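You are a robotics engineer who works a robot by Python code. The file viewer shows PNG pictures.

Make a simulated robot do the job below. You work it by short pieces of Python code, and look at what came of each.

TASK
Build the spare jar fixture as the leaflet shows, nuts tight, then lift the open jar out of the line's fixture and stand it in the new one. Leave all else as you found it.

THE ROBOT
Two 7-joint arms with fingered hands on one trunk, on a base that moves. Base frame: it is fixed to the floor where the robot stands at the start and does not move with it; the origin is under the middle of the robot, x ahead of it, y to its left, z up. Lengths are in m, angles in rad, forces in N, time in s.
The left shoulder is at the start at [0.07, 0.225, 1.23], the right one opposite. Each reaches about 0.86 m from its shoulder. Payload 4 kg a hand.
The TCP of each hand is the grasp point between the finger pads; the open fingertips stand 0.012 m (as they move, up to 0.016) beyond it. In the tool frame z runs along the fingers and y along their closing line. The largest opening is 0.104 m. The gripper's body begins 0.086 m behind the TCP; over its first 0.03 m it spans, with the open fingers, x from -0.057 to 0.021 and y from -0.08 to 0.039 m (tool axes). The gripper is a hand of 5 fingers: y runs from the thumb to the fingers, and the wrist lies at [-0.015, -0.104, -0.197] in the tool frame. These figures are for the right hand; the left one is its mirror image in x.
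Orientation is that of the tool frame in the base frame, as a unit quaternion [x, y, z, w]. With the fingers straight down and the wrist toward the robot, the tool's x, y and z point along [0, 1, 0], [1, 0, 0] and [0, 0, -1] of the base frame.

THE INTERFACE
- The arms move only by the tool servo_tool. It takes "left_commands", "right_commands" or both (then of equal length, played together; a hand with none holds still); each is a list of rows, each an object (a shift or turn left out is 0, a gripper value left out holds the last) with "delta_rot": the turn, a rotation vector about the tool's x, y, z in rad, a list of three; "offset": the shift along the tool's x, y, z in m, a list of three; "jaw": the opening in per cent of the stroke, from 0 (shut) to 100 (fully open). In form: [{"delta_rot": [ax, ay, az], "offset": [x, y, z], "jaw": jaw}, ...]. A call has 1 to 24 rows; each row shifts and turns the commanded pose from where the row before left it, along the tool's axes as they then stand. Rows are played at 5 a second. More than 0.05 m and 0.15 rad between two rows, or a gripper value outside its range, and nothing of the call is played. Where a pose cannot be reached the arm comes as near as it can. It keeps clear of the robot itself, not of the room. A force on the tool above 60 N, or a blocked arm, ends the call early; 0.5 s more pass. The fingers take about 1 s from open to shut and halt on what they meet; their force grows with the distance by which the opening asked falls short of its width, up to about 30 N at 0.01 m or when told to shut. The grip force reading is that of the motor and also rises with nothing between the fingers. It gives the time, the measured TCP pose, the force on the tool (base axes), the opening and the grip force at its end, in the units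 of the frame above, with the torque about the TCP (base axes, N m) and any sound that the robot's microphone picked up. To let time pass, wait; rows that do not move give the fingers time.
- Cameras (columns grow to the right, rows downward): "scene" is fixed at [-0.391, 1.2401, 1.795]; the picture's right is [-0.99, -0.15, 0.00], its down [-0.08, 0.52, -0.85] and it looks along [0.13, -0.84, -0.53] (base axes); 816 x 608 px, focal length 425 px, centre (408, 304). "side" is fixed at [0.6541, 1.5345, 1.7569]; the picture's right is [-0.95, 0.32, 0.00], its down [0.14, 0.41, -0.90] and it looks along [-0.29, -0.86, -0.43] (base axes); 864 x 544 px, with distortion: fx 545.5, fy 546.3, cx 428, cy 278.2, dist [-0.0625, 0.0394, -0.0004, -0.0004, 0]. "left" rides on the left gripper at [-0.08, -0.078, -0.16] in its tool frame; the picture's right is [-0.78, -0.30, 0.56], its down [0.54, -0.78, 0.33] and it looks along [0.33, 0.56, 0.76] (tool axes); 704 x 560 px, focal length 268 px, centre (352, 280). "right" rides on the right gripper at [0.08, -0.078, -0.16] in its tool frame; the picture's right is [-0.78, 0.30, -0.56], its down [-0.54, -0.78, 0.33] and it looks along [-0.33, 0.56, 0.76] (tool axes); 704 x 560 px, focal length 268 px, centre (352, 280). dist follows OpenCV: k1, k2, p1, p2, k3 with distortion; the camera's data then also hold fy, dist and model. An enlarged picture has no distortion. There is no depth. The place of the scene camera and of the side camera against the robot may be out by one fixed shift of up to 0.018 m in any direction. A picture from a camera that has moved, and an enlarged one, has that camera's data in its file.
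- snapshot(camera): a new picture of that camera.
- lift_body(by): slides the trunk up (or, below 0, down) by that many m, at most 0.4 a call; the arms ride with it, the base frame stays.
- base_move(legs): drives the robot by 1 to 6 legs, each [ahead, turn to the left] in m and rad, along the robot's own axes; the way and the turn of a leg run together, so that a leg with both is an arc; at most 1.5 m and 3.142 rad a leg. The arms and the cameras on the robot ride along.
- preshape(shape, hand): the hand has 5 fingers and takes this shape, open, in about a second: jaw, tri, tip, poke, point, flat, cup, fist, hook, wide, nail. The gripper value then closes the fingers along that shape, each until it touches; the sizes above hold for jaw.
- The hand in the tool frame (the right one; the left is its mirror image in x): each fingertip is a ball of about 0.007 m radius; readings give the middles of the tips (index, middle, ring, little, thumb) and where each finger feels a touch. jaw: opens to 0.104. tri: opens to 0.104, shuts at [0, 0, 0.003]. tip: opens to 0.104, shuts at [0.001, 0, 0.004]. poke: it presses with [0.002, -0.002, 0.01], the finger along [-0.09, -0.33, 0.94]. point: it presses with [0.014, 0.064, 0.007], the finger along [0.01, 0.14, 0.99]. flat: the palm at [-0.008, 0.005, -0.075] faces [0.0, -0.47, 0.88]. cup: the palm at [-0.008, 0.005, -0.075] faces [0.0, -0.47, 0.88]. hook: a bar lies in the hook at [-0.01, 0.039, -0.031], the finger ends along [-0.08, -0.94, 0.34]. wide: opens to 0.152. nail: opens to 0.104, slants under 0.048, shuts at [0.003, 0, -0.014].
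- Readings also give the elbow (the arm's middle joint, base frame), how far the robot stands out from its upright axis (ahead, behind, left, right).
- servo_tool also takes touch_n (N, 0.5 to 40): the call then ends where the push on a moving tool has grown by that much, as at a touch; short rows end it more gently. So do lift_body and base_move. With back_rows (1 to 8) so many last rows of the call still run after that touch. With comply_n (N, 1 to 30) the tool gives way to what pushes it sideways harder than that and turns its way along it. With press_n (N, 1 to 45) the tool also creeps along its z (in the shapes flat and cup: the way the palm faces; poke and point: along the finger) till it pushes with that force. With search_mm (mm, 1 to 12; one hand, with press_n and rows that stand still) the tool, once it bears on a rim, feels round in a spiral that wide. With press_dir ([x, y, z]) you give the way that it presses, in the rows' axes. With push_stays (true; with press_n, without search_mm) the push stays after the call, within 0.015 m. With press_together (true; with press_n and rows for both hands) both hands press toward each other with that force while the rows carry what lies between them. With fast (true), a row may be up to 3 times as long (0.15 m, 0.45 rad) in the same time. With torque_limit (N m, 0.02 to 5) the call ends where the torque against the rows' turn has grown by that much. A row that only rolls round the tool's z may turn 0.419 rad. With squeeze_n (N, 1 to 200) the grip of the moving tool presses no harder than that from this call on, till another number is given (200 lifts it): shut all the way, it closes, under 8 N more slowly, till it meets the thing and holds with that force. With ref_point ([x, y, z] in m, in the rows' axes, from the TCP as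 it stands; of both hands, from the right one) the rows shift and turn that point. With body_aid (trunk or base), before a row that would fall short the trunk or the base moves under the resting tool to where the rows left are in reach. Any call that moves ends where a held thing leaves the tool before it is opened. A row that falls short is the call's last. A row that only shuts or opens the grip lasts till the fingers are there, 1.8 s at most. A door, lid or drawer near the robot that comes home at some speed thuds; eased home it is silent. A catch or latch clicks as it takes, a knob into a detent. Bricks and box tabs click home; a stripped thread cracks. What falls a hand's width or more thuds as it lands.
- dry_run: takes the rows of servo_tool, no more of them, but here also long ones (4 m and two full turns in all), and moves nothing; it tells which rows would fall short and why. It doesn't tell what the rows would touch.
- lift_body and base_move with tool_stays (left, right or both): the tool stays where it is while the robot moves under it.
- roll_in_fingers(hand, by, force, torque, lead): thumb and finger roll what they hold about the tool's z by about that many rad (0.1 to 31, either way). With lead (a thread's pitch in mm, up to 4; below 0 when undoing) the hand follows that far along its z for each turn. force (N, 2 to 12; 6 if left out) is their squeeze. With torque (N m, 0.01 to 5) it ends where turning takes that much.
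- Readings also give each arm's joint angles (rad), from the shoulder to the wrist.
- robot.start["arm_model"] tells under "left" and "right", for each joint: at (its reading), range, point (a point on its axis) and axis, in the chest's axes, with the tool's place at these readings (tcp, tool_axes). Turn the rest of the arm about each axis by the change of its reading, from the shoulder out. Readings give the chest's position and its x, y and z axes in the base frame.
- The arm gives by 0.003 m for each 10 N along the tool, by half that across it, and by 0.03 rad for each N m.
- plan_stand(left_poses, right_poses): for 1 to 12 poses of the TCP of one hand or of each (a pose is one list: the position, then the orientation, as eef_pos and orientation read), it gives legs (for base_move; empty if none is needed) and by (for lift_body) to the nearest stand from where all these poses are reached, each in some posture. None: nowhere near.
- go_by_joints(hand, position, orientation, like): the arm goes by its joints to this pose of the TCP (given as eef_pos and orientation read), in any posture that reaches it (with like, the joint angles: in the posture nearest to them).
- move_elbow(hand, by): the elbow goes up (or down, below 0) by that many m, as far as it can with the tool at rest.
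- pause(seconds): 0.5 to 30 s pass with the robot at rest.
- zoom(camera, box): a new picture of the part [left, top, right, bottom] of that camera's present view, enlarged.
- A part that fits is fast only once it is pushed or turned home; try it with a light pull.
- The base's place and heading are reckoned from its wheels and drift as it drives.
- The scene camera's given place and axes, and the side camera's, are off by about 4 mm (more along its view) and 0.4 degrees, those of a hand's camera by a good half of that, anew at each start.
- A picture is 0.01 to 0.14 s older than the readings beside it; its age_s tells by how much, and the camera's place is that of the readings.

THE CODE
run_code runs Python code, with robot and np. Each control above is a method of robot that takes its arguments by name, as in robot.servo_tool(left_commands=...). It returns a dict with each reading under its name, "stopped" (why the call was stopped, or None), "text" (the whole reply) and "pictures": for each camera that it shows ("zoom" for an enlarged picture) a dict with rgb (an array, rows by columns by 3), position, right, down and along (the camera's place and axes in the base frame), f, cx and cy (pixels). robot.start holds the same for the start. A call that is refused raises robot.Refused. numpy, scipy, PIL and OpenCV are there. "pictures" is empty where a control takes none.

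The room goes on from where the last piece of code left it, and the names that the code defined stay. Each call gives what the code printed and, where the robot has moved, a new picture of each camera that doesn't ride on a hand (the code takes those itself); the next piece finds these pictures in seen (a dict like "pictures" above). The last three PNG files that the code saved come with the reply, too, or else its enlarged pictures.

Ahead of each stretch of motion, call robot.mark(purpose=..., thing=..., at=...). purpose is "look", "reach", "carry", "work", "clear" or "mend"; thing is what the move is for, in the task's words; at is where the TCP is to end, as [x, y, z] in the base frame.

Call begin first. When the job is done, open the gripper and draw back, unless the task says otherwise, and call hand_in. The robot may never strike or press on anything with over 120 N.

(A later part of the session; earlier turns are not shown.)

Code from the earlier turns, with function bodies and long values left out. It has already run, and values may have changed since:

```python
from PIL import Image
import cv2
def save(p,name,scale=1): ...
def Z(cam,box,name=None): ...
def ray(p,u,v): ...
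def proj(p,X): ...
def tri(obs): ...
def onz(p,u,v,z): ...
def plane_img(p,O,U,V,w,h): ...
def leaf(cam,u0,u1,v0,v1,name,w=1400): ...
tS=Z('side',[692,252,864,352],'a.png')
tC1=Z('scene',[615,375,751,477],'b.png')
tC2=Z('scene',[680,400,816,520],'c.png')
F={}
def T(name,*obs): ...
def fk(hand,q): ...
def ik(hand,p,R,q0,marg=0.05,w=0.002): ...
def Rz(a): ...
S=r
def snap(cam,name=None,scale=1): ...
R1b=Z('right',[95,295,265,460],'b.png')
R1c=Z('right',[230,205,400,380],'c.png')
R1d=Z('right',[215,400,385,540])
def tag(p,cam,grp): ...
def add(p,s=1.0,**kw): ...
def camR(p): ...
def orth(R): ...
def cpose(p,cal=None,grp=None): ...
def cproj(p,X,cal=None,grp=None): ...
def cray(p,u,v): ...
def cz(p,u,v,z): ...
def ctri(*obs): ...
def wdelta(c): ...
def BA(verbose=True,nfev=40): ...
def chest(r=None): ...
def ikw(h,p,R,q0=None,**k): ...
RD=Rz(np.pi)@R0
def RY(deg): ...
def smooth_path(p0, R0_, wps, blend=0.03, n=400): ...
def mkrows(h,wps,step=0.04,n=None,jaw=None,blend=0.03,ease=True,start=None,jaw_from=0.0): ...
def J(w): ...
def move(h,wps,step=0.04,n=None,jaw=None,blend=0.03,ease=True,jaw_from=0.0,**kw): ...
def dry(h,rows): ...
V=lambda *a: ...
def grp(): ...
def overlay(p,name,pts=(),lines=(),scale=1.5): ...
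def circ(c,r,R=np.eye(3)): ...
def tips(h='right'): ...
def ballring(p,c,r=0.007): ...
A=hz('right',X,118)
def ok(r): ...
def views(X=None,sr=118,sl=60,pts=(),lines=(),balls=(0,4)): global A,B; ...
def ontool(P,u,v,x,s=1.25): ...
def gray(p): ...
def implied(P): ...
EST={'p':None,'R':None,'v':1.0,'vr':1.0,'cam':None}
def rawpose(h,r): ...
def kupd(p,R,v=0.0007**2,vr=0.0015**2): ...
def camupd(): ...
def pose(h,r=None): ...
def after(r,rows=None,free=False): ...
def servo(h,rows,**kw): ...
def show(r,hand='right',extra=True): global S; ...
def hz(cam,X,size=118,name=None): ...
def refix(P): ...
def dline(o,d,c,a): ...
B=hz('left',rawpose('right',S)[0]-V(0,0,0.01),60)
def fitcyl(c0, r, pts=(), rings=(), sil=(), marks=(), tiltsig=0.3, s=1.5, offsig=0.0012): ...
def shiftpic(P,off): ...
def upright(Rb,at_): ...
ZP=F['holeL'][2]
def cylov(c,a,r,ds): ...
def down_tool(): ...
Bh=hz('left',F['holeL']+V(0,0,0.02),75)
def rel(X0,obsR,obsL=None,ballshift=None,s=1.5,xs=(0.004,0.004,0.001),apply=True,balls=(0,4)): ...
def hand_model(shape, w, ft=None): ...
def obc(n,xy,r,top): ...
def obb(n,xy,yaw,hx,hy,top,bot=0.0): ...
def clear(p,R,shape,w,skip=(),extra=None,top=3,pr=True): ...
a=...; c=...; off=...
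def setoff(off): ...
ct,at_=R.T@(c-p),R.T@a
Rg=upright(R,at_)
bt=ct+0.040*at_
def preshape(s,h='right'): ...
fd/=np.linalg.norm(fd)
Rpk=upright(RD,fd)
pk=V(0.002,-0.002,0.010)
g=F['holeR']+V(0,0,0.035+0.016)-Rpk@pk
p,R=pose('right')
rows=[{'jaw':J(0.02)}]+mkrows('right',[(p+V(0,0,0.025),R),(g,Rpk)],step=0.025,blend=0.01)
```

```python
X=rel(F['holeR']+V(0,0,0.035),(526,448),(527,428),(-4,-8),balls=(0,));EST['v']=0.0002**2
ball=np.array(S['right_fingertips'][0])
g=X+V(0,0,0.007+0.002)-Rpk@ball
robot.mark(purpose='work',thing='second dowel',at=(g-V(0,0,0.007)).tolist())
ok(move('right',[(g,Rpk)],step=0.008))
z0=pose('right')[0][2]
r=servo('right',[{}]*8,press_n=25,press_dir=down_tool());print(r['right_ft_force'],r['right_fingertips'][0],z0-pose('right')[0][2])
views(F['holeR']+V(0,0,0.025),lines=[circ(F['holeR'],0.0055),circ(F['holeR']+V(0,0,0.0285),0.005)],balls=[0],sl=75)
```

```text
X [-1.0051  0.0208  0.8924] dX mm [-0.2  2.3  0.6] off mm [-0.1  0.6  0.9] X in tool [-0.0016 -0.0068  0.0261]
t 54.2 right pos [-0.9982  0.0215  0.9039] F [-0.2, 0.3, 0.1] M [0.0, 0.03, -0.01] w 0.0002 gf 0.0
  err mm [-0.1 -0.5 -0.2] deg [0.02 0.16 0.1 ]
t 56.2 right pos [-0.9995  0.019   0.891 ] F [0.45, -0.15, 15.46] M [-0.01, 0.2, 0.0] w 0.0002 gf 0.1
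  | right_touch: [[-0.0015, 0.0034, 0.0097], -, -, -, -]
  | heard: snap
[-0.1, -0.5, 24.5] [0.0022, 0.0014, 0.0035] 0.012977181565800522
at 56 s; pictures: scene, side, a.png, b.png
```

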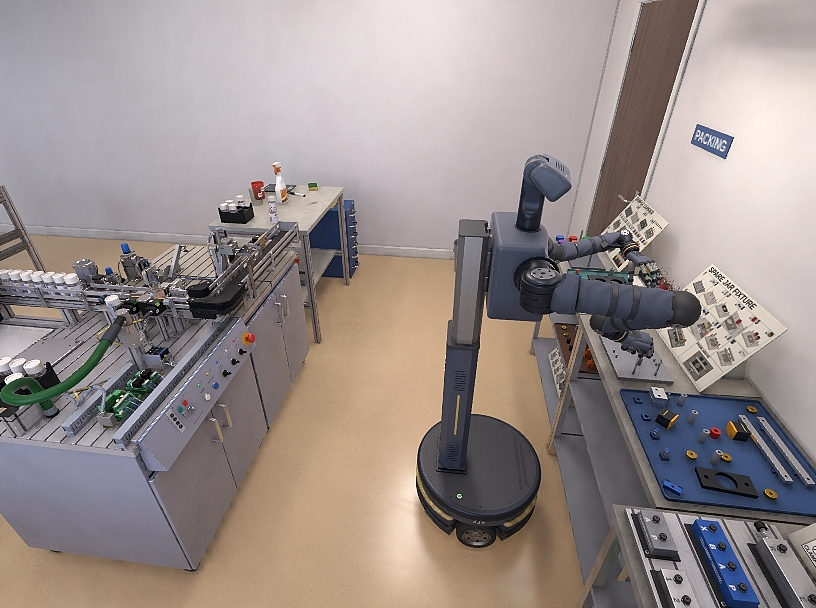

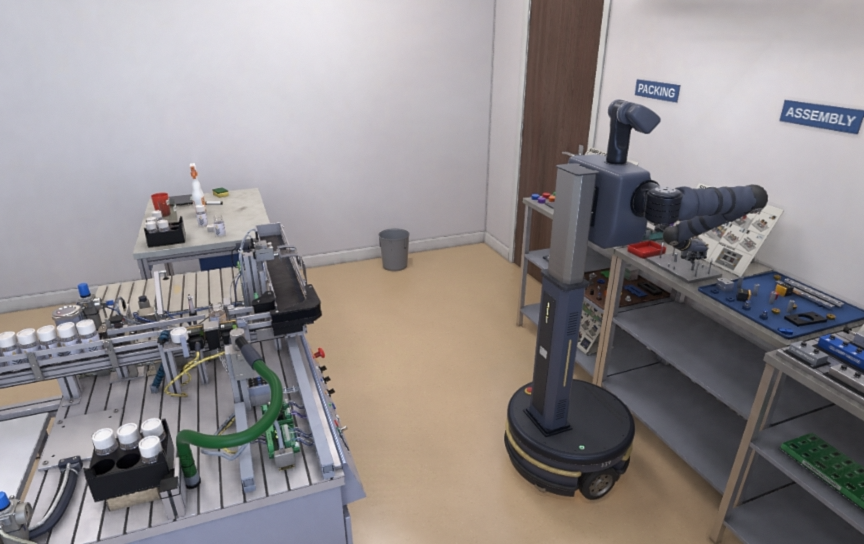

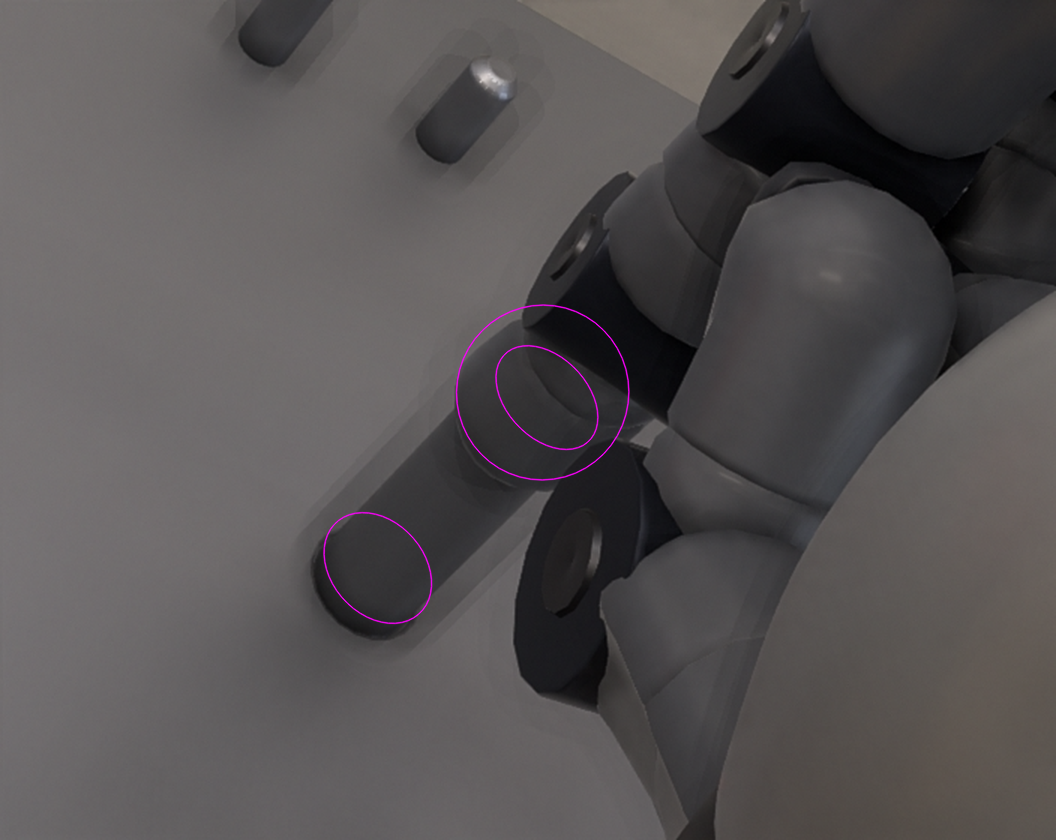

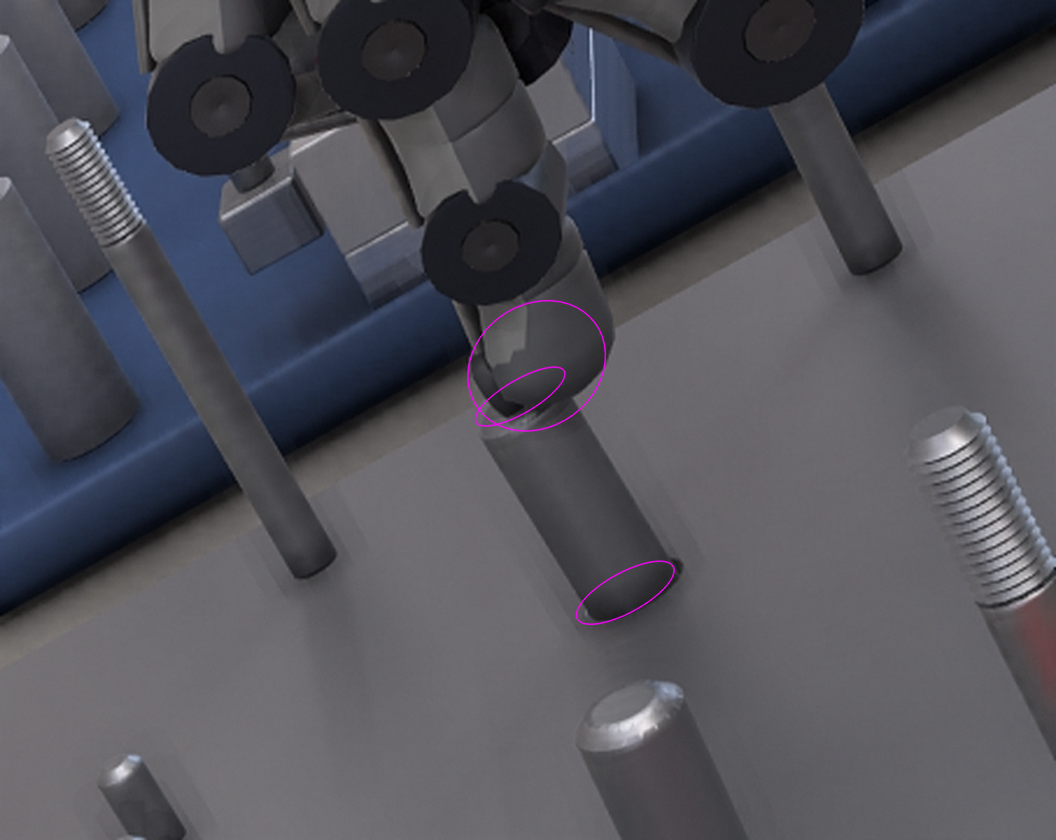

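```python
A=hz('right',F['holeL']+V(0,0,0.03),118);B=hz('left',F['holeL']+V(0,0,0.03),75)
Xl=cz(Bh,492/1.5,301/1.5,ZP+0.034);print(Xl)
g=Xl+V(0,0,0.007+0.010)-Rpk@ball
robot.mark(purpose='reach',thing='first dowel',at=(g-V(0,0,0.01)).tolist())
p,R=pose('right')
ok(move('right',[(V(p[0],p[1],g[2]+0.004),Rpk),(g,Rpk)],step=0.03,blend=0.012))
views(F['holeL']+V(0,0,0.03),lines=[circ(F['holeL'],0.0055),circ(F['holeR'],0.0055),circ(F['holeR']+V(0,0,0.0285),0.005),circ(Xl-V(0,0,0.0015),0.005)],balls=[0],sl=90)
```

```text
[-1.0021 -0.0753  0.8907]
t 57.9 right pos [-0.9947 -0.073   0.897 ] F [-0.1, -0.7, 0.2] M [0.0, 0.01, -0.01] w 0.0002 gf 0.1
  err mm [  0.5   1.  -13.5] deg [ 0.28 -1.2   0.2 ]
at 58 s; pictures: scene, side, a.png, b.png
```

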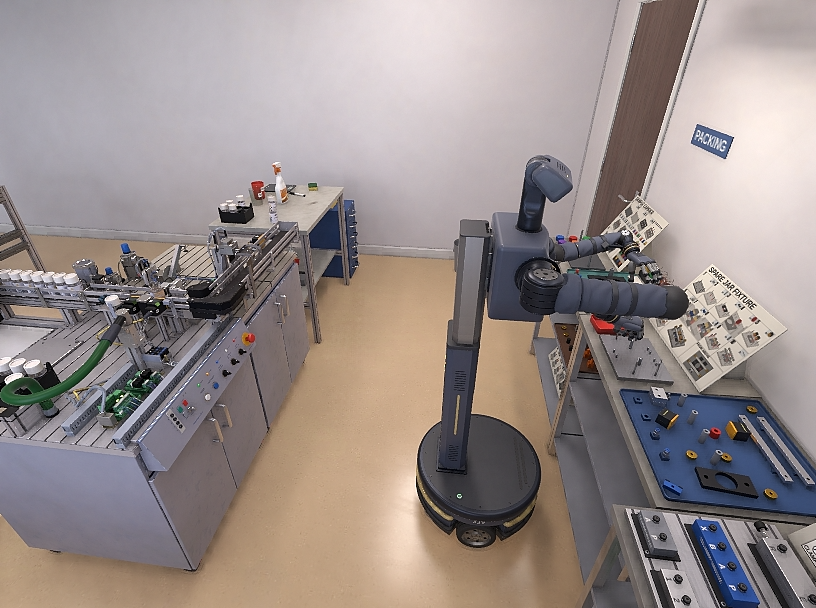

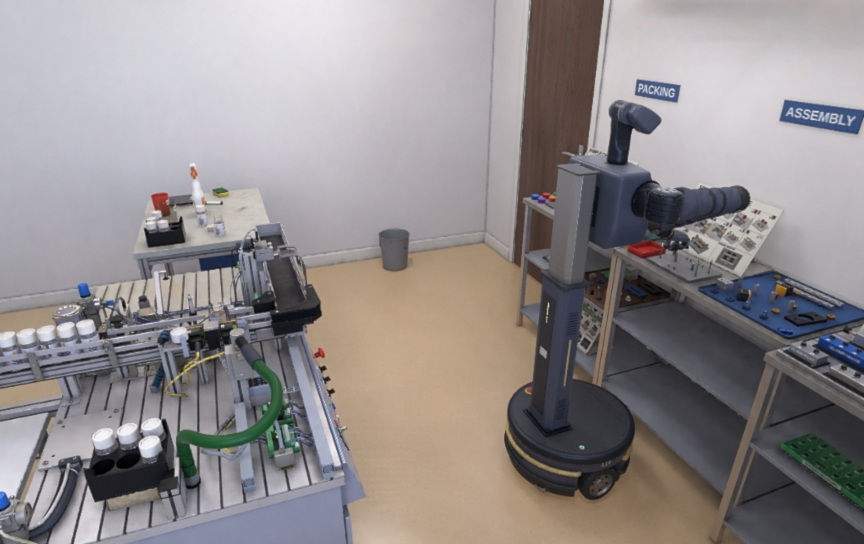

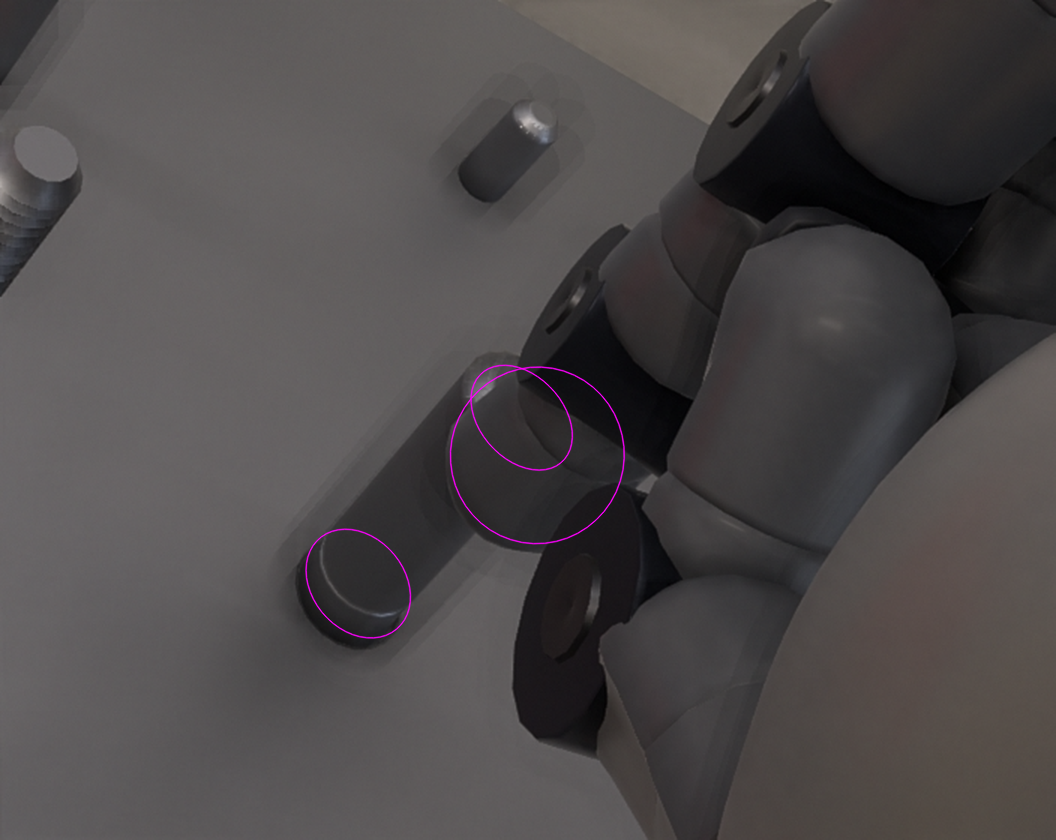

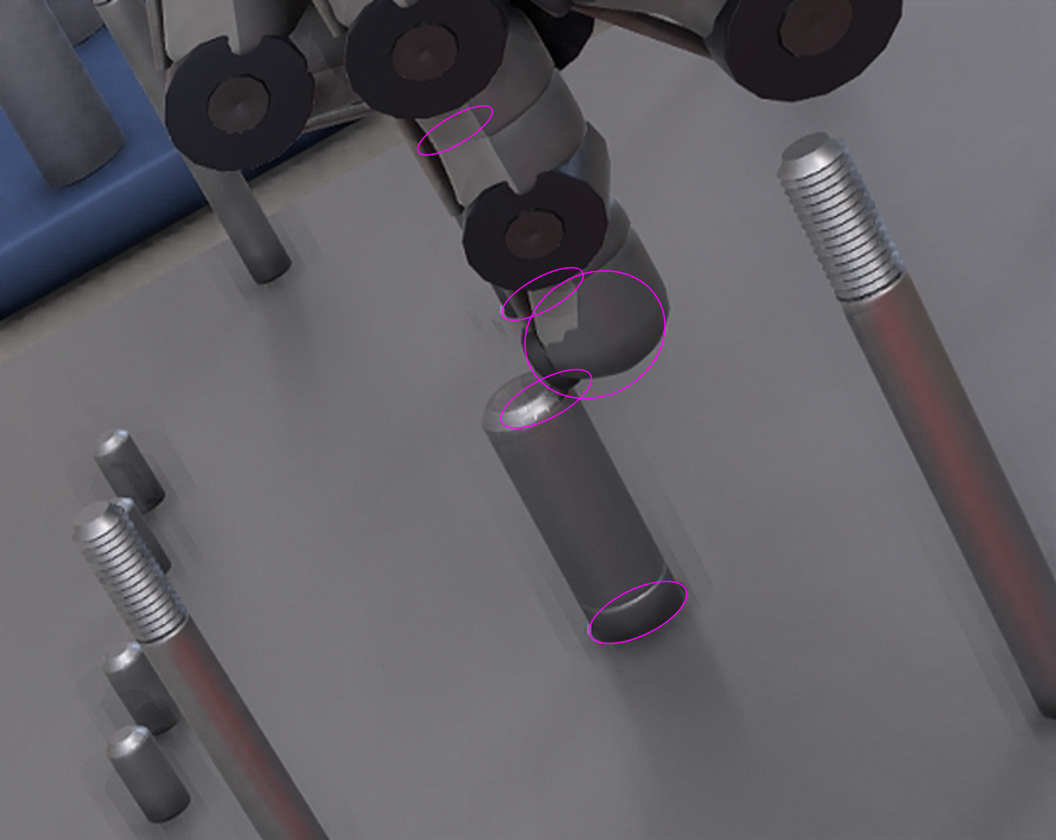

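```python
print(S['right_fingertips'][0])
X=rel(F['holeL']+V(0,0,0.034),(520,396),(522,394),(3,-12),balls=(0,));EST['v']=0.0002**2
p,R=pose('right');ball=np.array(S['right_fingertips'][0]);print('ball-top',p+R@ball-X)
X2=(X+F['holeL'])/2;X2[2]=X[2]
g=X2+V(-0.0005,0,0.007+0.002)-Rpk@ball
robot.mark(purpose='work',thing='first dowel',at=(g-V(0,0,0.007)).tolist())
ok(move('right',[(V(p[0],p[1],g[2]+0.002),R),(g+V(0,0,0.001),Rpk)],step=0.006,blend=0.003))
z0=pose('right')[0][2]
r=servo('right',[{}]*8,press_n=25,press_dir=down_tool());print(r['right_ft_force'],r['right_fingertips'][0],z0-pose('right')[0][2])
views(F['holeL']+V(0,0,0.025),lines=[circ(F['holeL'],0.0055),circ(F['holeL']+V(0,0,0.0285),0.005)],balls=[0],sl=75)
```

```text
[0.0021, -0.0007, 0.0032]
X [-1.0038 -0.0751  0.8907] dX mm [ 0.7 -1.6 -0. ] off mm [0.2 0.8 1.3] X in tool [0.002  0.0066 0.0103]
ball-top [0.0091 0.0005 0.0045]
t 59.2 right pos [-1.0043 -0.0716  0.9031] F [-0.2, 0.7, -0.1] M [0.01, 0.02, -0.02] w 0.0002 gf 0.0
  err mm [ 0.   0.3 -0.6] deg [ 0.22 -0.33 -0.4 ]
t 61.2 right pos [-1.0059 -0.0724  0.8902] F [-0.62, 0.59, 15.18] M [-0.03, 0.06, 0.01] w 0.0002 gf 0.1
  | right_touch: [[0.0011, 0.0001, 0.0069], -, -, -, -]
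  | heard: snap
[-0.1, 1.7, 24.7] [0.0011, 0.0017, 0.003] 0.012932823879957533
at 61 s; pictures: scene, side, a.png, b.png
```

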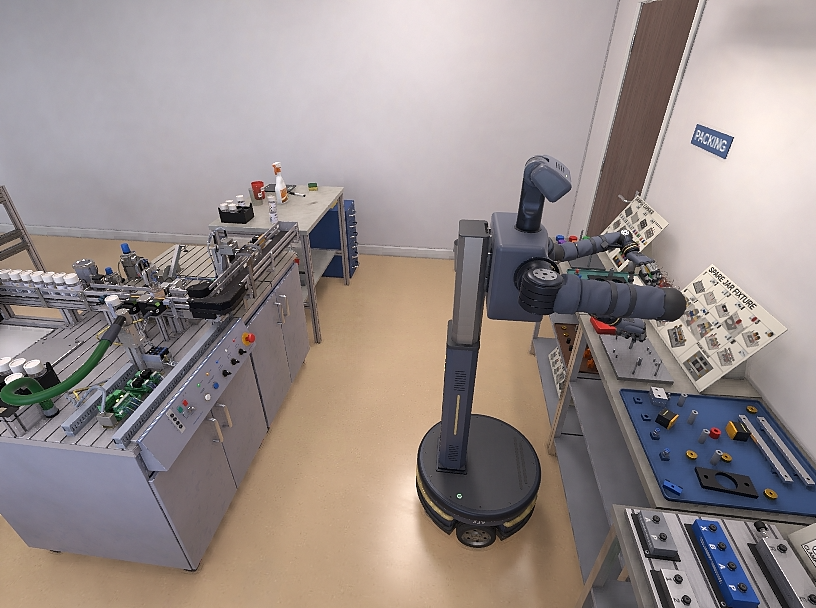

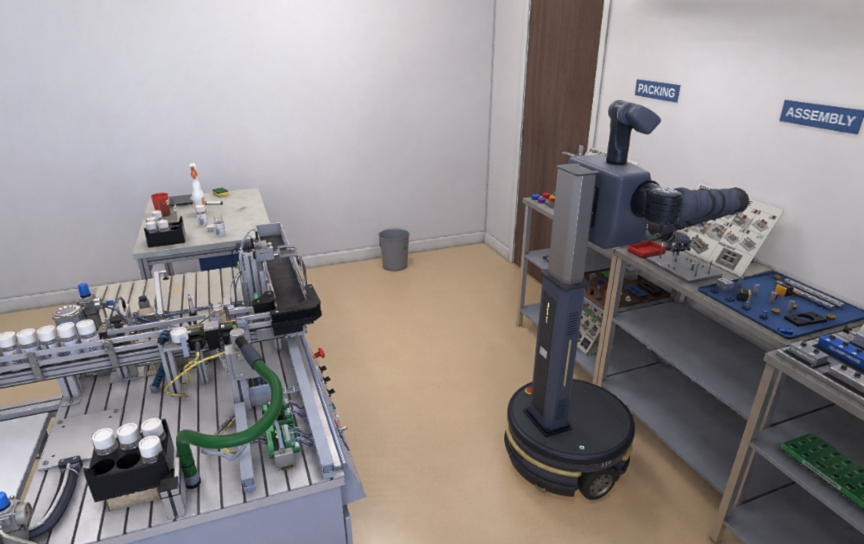

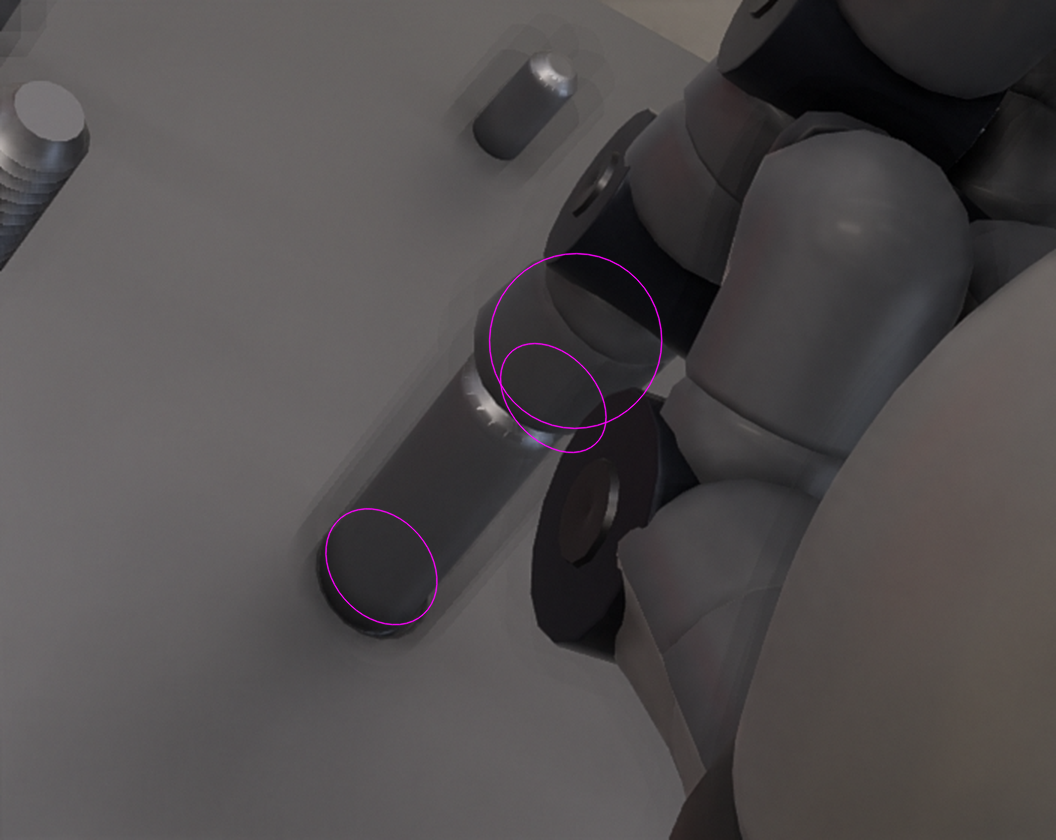

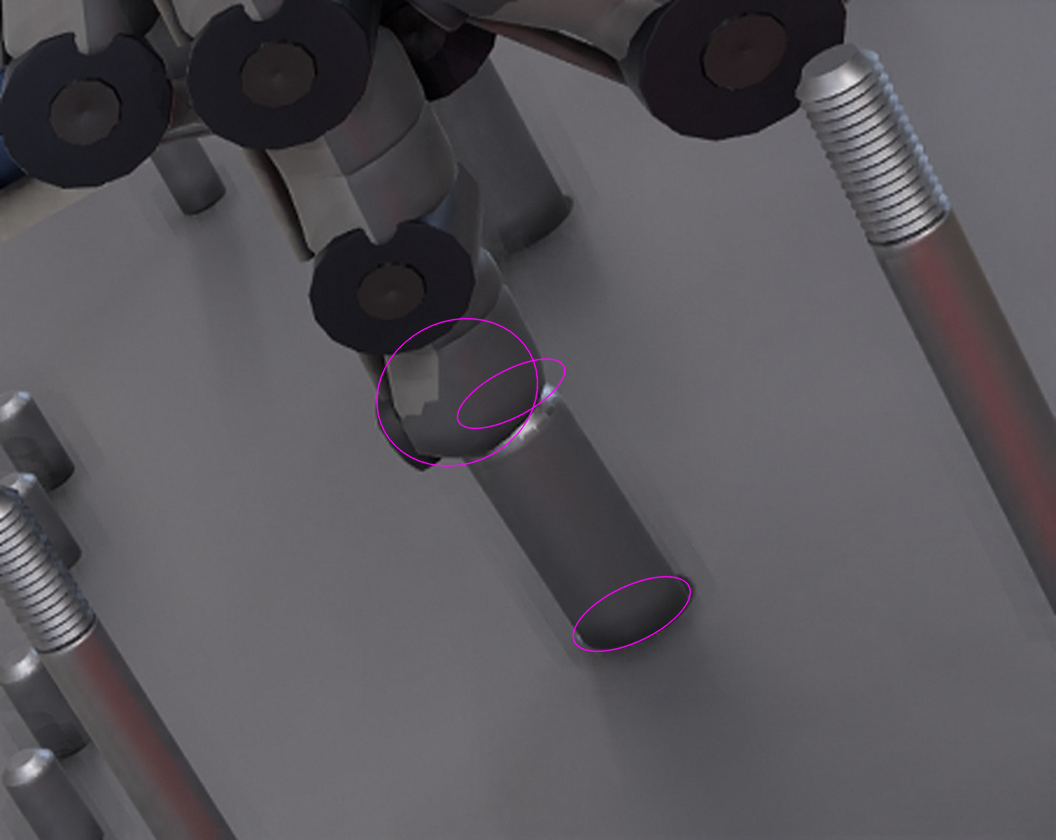

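```python
def TT(n,*obs):
    X,e=ctri(*obs);print(n,X,(e*1000).round(1));return X
N=[TT('nest',(tC2,207,336),(tS,464,338)),TT('nest',(tC2,477,386),(tS,608,318)),TT('nest',(tC2,527,487),(tS,679,357)),TT('nest',(tC2,241,433),(tS,533,379))]
TT('nest bottom',(tC2,237,446),(tS,531,392));TT('nest bottom',(tC2,519,500),(tS,676,371))
print([np.linalg.norm(N[i]-N[(i+1)%4]).round(4) for i in range(4)],np.mean(N,0))
def ortho(P,c,z,half=0.05,n=700,name=None,ret=False):
    # top view as the robot sees it: up = -x, right = +y
    a=np.linspace(-half,half,n);yy,xx=np.meshgrid(c[1]+a,c[0]+a)
    q=cproj(P,np.stack([xx,yy,np.full_like(xx,z)],-1)).astype(np.float32)
    im=cv2.remap(np.asarray(P['rgb']).astype(np.uint8),q[...,0],q[...,1],cv2.INTER_CUBIC)
    if name: Image.fromarray(im).save(name)
    return im
for nm,P,uv,z in [('cyl',R1b,[(240,131),(368,208),(287,303),(145,228)],F['cylh1'][2]),('head1',R1b,[(432,315),(549,273),(575,379),(459,427)],0.879),('head2',R1c,[(302,221),(360,262),(330,319),(268,270)],0.879)]:
    Q=[cz(P,*x,z) for x in uv];print(nm,np.array(Q),[np.linalg.norm(Q[i]-Q[(i+1)%4]).round(4) for i in range(4)])
TT('head1 top',(R1b,432,315),(tC1,303,196));TT('head1 top',(R1b,459,427),(tC1,263,230));TT('head1 top',(R1b,549,273),(tC1,382,240))
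TT('head2 top',(R1c,360,262),(tC2,487,170));TT('head2 top',(R1c,330,319),(tC2,410,161));TT('head2 top',(R1c,268,270),(tC2,378,107))
save(R1d,'a.png',1.5)
Hs=hz('scene',V(-1.05,0.46,0.855),136,'b.png')
```

```text
nest [-1.018   0.4297  0.8572] [0. 0.]
nest [-1.1406  0.4439  0.8569] [0.4 0.4]
nest [-1.1348  0.4998  0.8559] [0. 0.]
nest [-1.0096  0.4875  0.8573] [0.1 0.1]
nest bottom [-1.0113  0.4878  0.8472] [0.2 0.2]
nest bottom [-1.1356  0.5001  0.8452] [0.5 0.5]
[np.float64(0.1234), np.float64(0.0563), np.float64(0.1258), np.float64(0.0585)] [-1.0758  0.4652  0.8568]
cyl [[-1.0288  0.1578  0.8792]
 [-1.0241  0.2048  0.8792]
 [-0.9892  0.2014  0.8792]
 [-0.993   0.1549  0.8792]] [np.float64(0.0472), np.float64(0.035), np.float64(0.0467), np.float64(0.0359)]
head1 [[-1.0025  0.2423  0.879 ]
 [-1.0301  0.2704  0.879 ]
 [-1.002   0.2978  0.879 ]
 [-0.9755  0.2695  0.879 ]] [np.float64(0.0394), np.float64(0.0392), np.float64(0.0388), np.float64(0.0383)]
head2 [[-1.205   0.2761  0.879 ]
 [-1.2038  0.3135  0.879 ]
 [-1.1664  0.3124  0.879 ]
 [-1.171   0.2732  0.879 ]] [np.float64(0.0373), np.float64(0.0374), np.float64(0.0395), np.float64(0.0342)]
head1 top [-1.0031  0.2427  0.8783] [0.7 0.7]
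head1 top [-0.9755  0.2696  0.8785] [0. 0.]
head1 top [-1.0299  0.2702  0.8798] [0. 0.]
head2 top [-1.204   0.3136  0.8779] [0.4 0.4]
head2 top [-1.1659  0.3124  0.8779] [0.9 0.9]
head2 top [-1.1694  0.2727  0.8781] [1.9 1.9]
at 61 s; pictures: a.png, b.png
```

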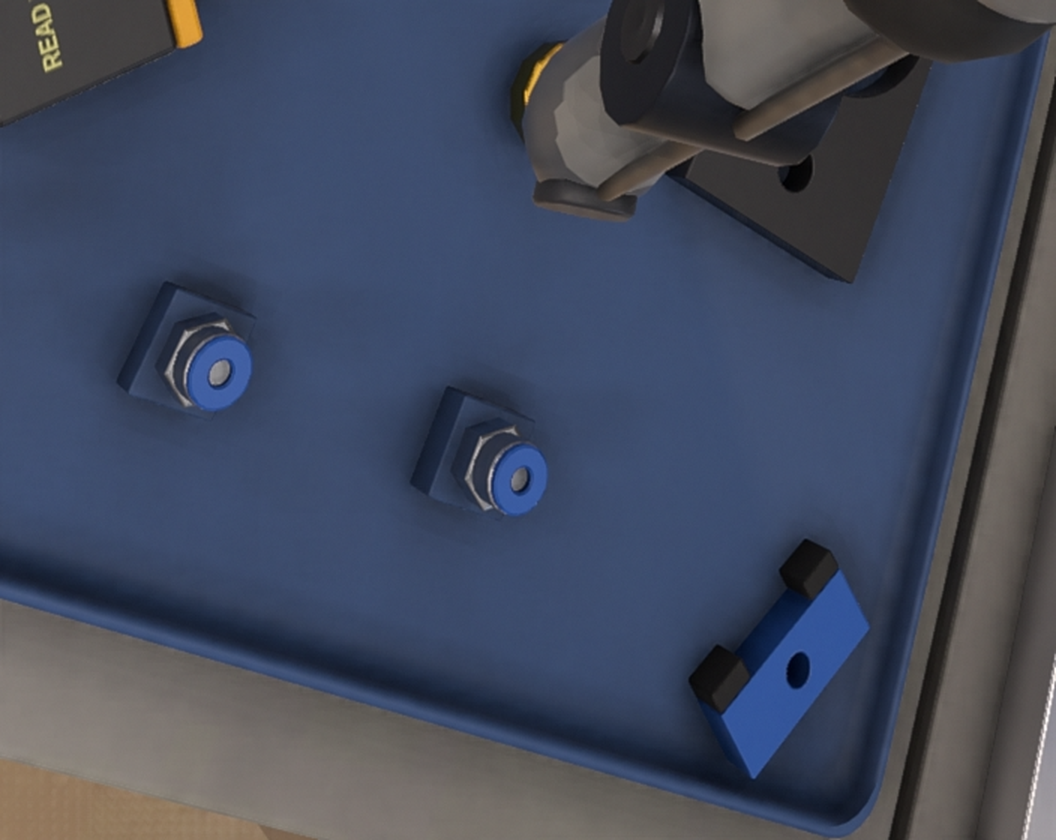

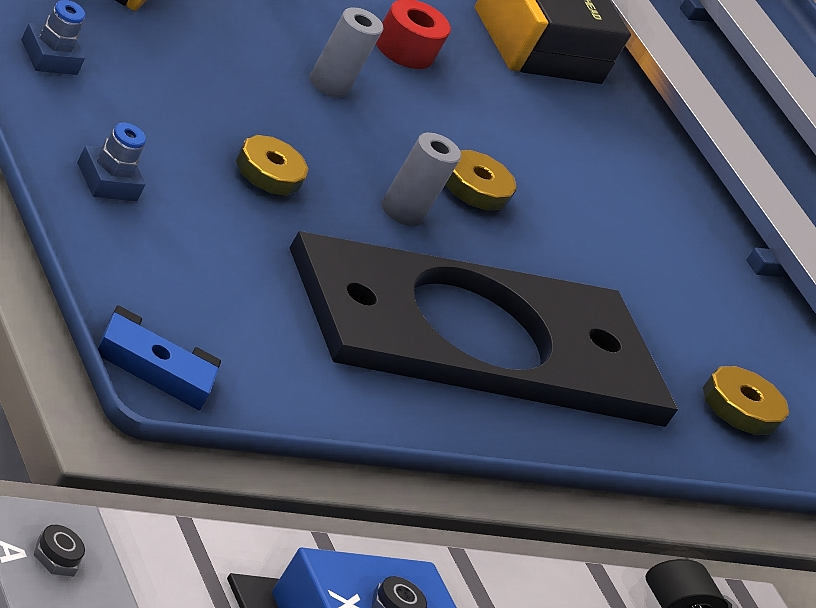

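```python
def unload(pre):
    # the arm is sprung under a press: set the estimate to the commanded pose
    p,R=pose('right');Fz=S['right_ft_force'][2]
    EST['p']=V(pre[0][0],pre[0][1],p[2]-0.00055*max(Fz,0));EST['R']=pre[1].copy();EST['v']=0.002**2
unload((g,Rpk))
ZT=0.847
for i in (1,2,3,4): obc('sp%d'%i,F['sp%d'%i],0.008,F['sp1'][2]);obc('nut%d'%i,F['nut%d'%i],0.0135,0.858)
obc('red',F['red'],0.012,0.868);obc('fit1',F['fit1'],0.008,0.879);obc('fit2',F['fit2'],0.008,0.879)
obb('cyl',(-1.009,0.180),np.radians(-5),0.018,0.0235,0.879);obb('head1',(-1.0025,0.270),np.radians(45),0.02,0.02,0.879);obb('head2',(-1.186,0.294),0,0.02,0.02,0.879)
obc('dowL',F['holeL'],0.005,ZP+0.029);obc('dowR',F['holeR'],0.005,ZP+0.029)
nc=V(-1.0758,0.4652,0.857);nyaw=-6.1
Rn=RY(nyaw-90)
for off_ in (0.0,0.012,0.018):
    gN=nc+Rn@V(off_,0,0);gN[2]=ZT+0.0115
    clear(gN,Rn,'tri',0.0285+0.007+0.004)
gN=nc+Rn@V(0.016,0,0);gN[2]=ZT+0.0115
p,R=pose('right')
rows=mkrows('right',[(V(p[0],p[1],0.965),Rpk),(V(-1.03,0.15,0.975),RY(-35)),(gN+V(0,0,0.10),Rn),(gN+V(0,0,0.055),Rn)],step=0.045,blend=0.04);print(len(rows));dry('right',rows)
```

```text
[(np.float64(-2.6), 'sp4', [0.0, -0.049, -0.018]), (np.float64(24.8), 'nut2', [0.0, -0.049, -0.018]), (np.float64(43.0), 'nut1', [0.0, -0.049, -0.018])]
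[(np.float64(5.5), 'sp4', [0.0, -0.049, -0.018]), (np.float64(19.1), 'nut2', [0.0, -0.045, -0.009]), (np.float64(53.9), 'nut1', [0.0, -0.049, -0.018])]
[(np.float64(10.6), 'sp4', [0.0, -0.049, -0.018]), (np.float64(17.2), 'nut2', [0.0, -0.045, -0.009]), (np.float64(50.3), 'nut4', [0.008, 0.04, 0.004])]
18
every row is in reach
right fingertips at the last pose, as now bent (base frame): [[-1.093, 0.47, 0.911], [-1.083, 0.463, 0.962], [-1.067, 0.458, 0.971], [-1.055, 0.456, 0.977], [-1.097, 0.466, 0.956]]
at 61 s; pictures: scene, side
```

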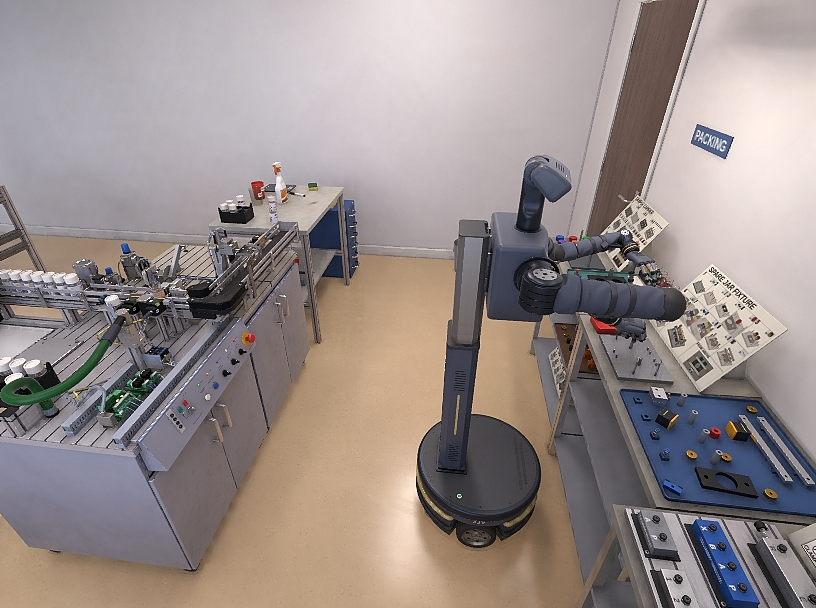

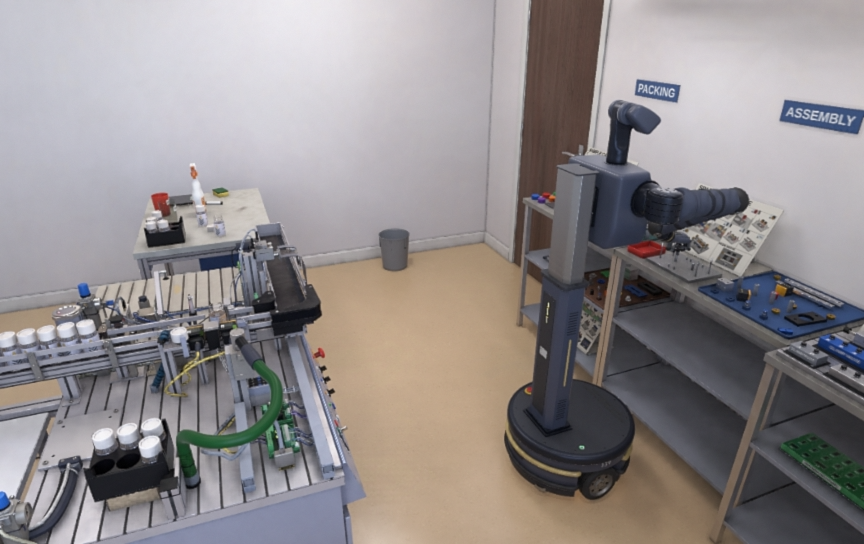

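```python
robot.mark(purpose='reach',thing='nest plate',at=gN.tolist())
ok(servo('right',rows));print(pose('right')[0]-gN,S['right_joint angles'],S['right_elbow'])
preshape('tri')
def rect(c,yaw,hx,hy,z):
    return [np.r_[(Rz(yaw)@V(a*hx,b*hy,0))[:2]+np.array(c[:2]),z] for a,b in((1,1),(1,-1),(-1,-1),(-1,1),(1,1))]
A=hz('right',nc,260);overlay(A,'a.png',lines=[rect(nc,np.radians(nyaw),0.062,0.0285,0.857),circ(F['sp4'],0.008)],pts=[F['nest1'],F['nest2']])
B=hz('left',F['holeR']+V(0,0,0.0),100);overlay(B,'b.png',lines=[circ(F['holeL']+V(0,0,0.0285),0.005),circ(F['holeR']+V(0,0,0.0285),0.005),circ(F['holeL'],0.0055),circ(F['holeR'],0.0055)])
```

```text
t 65.3 right pos [-1.0902  0.4664  0.9133] F [0.5, 0.6, 0.2] M [0.02, 0.01, 0.0] w 0.0002 gf 0.0
[ 0.0015 -0.0005  0.0548] [1.618, 0.864, -2.047, 1.309, -1.965, 1.532, -0.916] [-0.8208, 0.4585, 1.2329]
t 66.2 right pos [-1.0901  0.4664  0.9132] F [0.5, -0.1, -0.3] M [0.0, -0.01, 0.01] w 0.0971 gf 0.0
[[0.0082, 0.0565, 0.0036], [-0.0084, 0.054, 0.006], [-0.025, -0.0063, -0.0562], [-0.0364, -0.0077, -0.0628], [-0.001, -0.0559, 0.0027]]
at 67 s; pictures: scene, side, a.png, b.png
```

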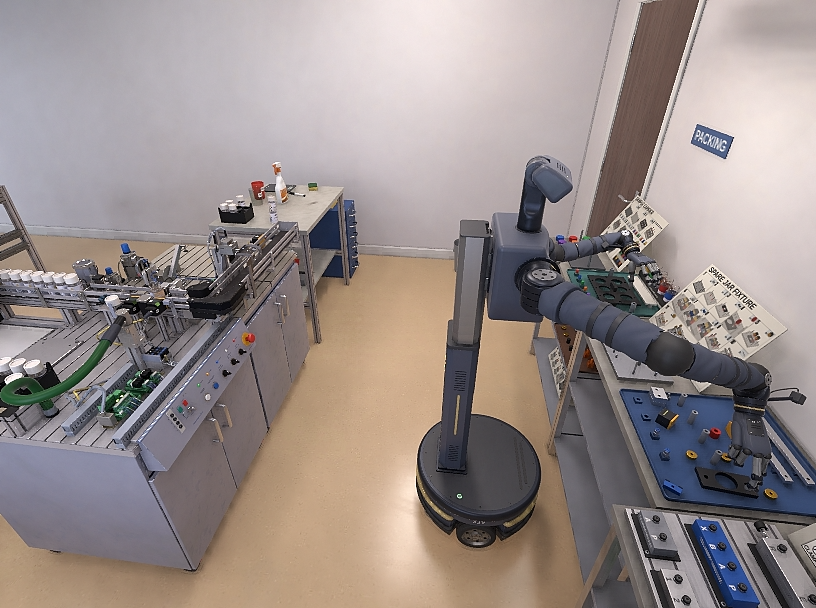

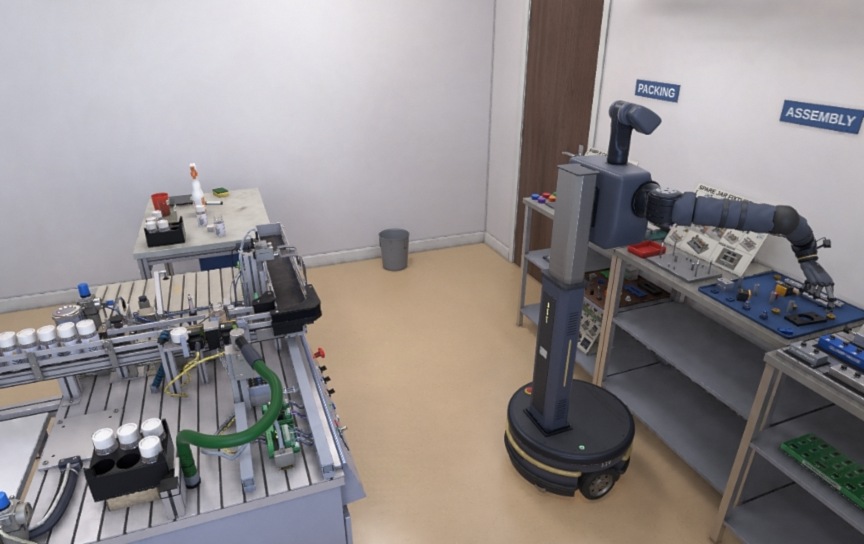

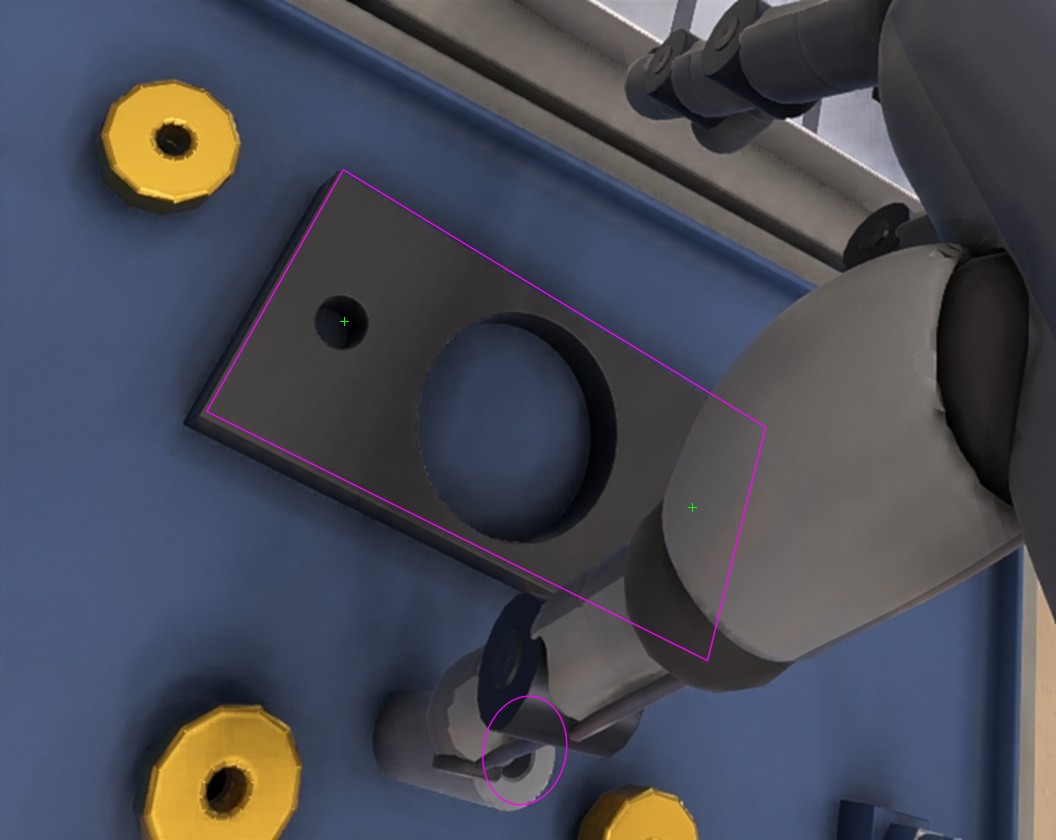

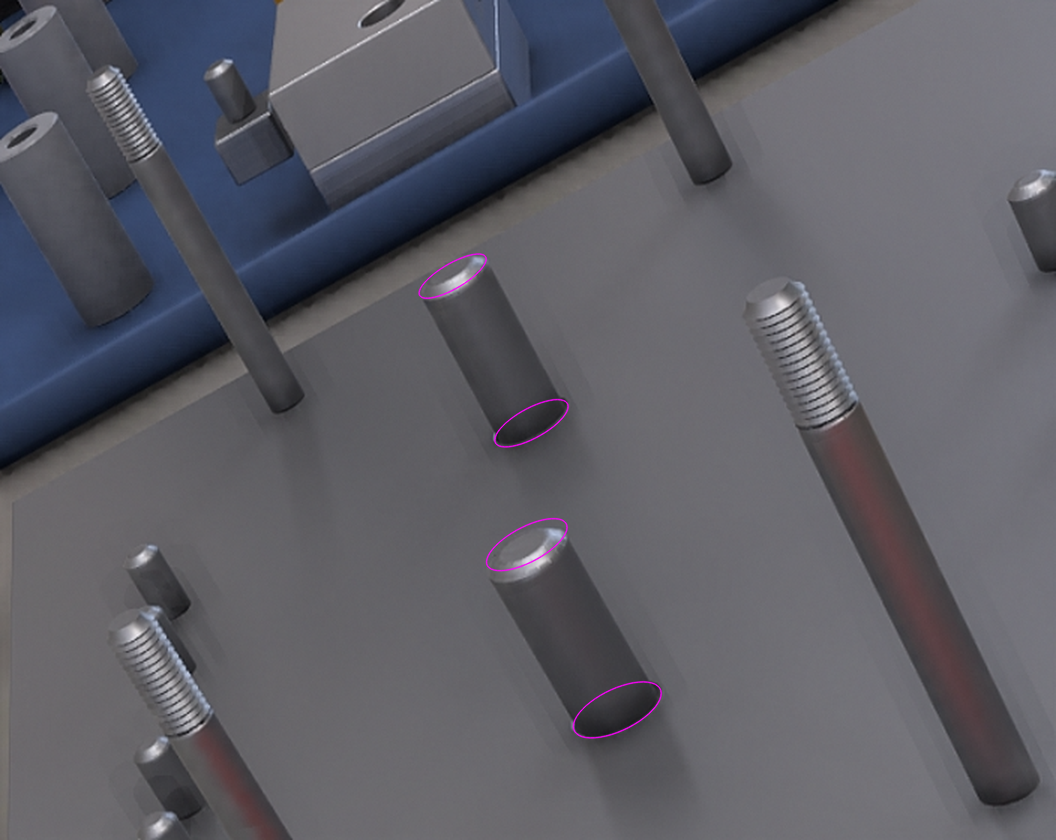

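```python
g=gN+Rn@V(0,0.0003,0)
rows=mkrows('right',[(g+V(0,0,0.006),Rn)],step=0.014,jaw=J(0.067))
rows=[{'jaw':J(0.067),'offset':[0,0,0.004]},{'offset':[0,0,0.004]}]+mkrows('right',[(g+V(0,0,0.006),Rn)],step=0.016,start=(pose('right')[0]-V(0,0,0.008),pose('right')[1]))
ok(servo('right',rows));print(S['right_fingertips'])
r=move('right',[(g-V(0,0,0.004),Rn)],step=0.0025,ease=False,touch_n=2)
```

```text
t 68.4 right pos [-1.0921  0.4682  0.8653] F [-0.2, -0.3, -0.1] M [0.01, 0.02, 0.02] w 0.0662 gf 0.1
[[0.0095, 0.0411, 0.0047], [-0.0089, 0.0409, 0.004], [-0.0249, -0.0065, -0.054], [-0.0373, -0.0077, -0.0614], [0.0006, -0.041, 0.0024]]
t 69.8 right pos [-1.0919  0.4668  0.8552] F [-0.4, -0.1, 0.4] M [0.06, -0.07, 0.01] w 0.0662 gf 0.2
  | right_touch: [-, [-0.0133, 0.0398, 0.0118], -, -, -]
  err mm [-0.2 -0.4  0.7] deg [ 0.33  0.08 -0.03]
at 70 s; pictures: scene, side
```

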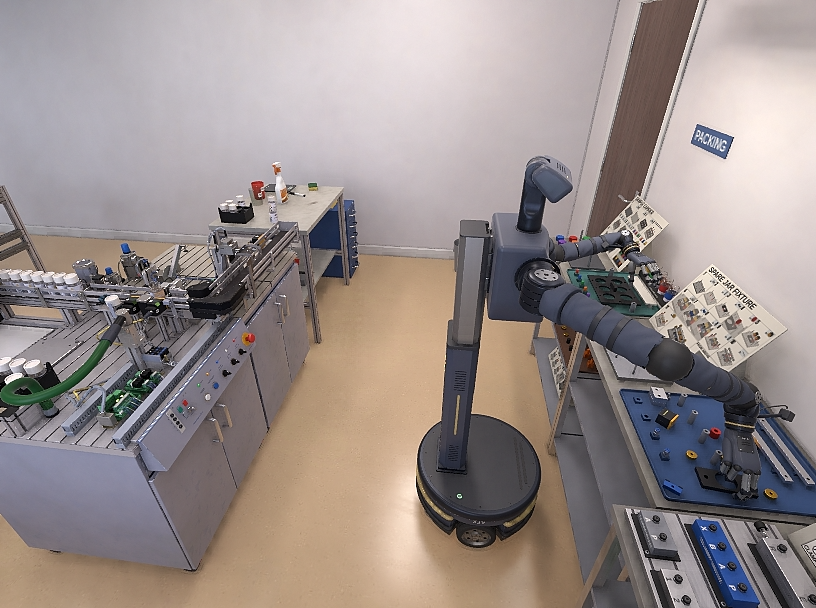

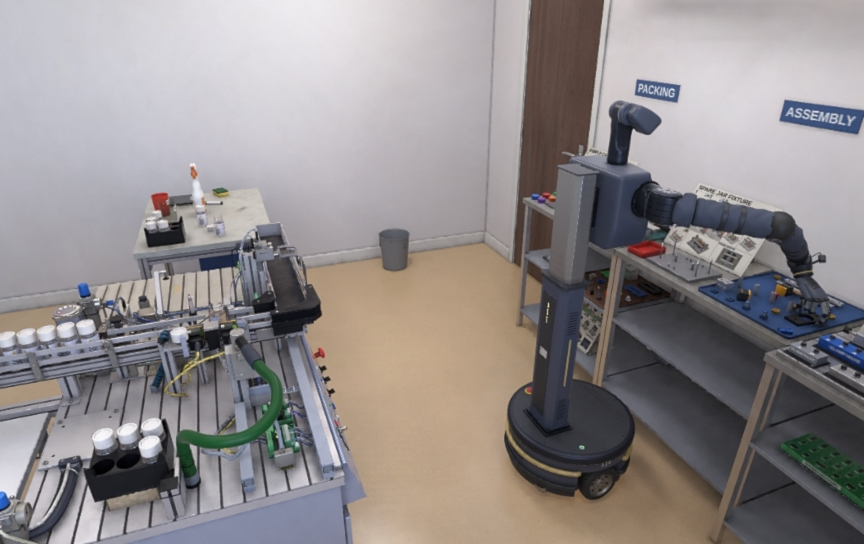

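```python
r=servo('right',[{'jaw':0,'offset':[0,0,-0.0003]}],squeeze_n=14);print(r['right_fingertips'])
A=hz('right',pose('right')[0],220);overlay(A,'a.png',lines=[rect(nc,np.radians(nyaw),0.062,0.029,0.857)]+[ballring(A,t) for t in tips()[[0,1,4]]])
B=hz('side',pose('right')[0],50,'b.png')
```

```text
t 70.9 right pos [-1.092   0.4666  0.8557] F [0.5, 0.1, 0.1] M [-0.03, 0.0, 0.01] w 0.0534 gf 14.1
  | right_touch: [[0.0098, 0.0291, 0.0038], [-0.0092, 0.0285, 0.0038], -, -, [-0.0004, -0.0303, 0.0034]]
[[0.0093, 0.0334, 0.0039], [-0.0086, 0.0339, 0.0043], [-0.0243, -0.0065, -0.0572], [-0.0366, -0.0083, -0.0627], [0.0002, -0.0338, 0.0031]]
at 71 s; pictures: scene, side, a.png, b.png
```

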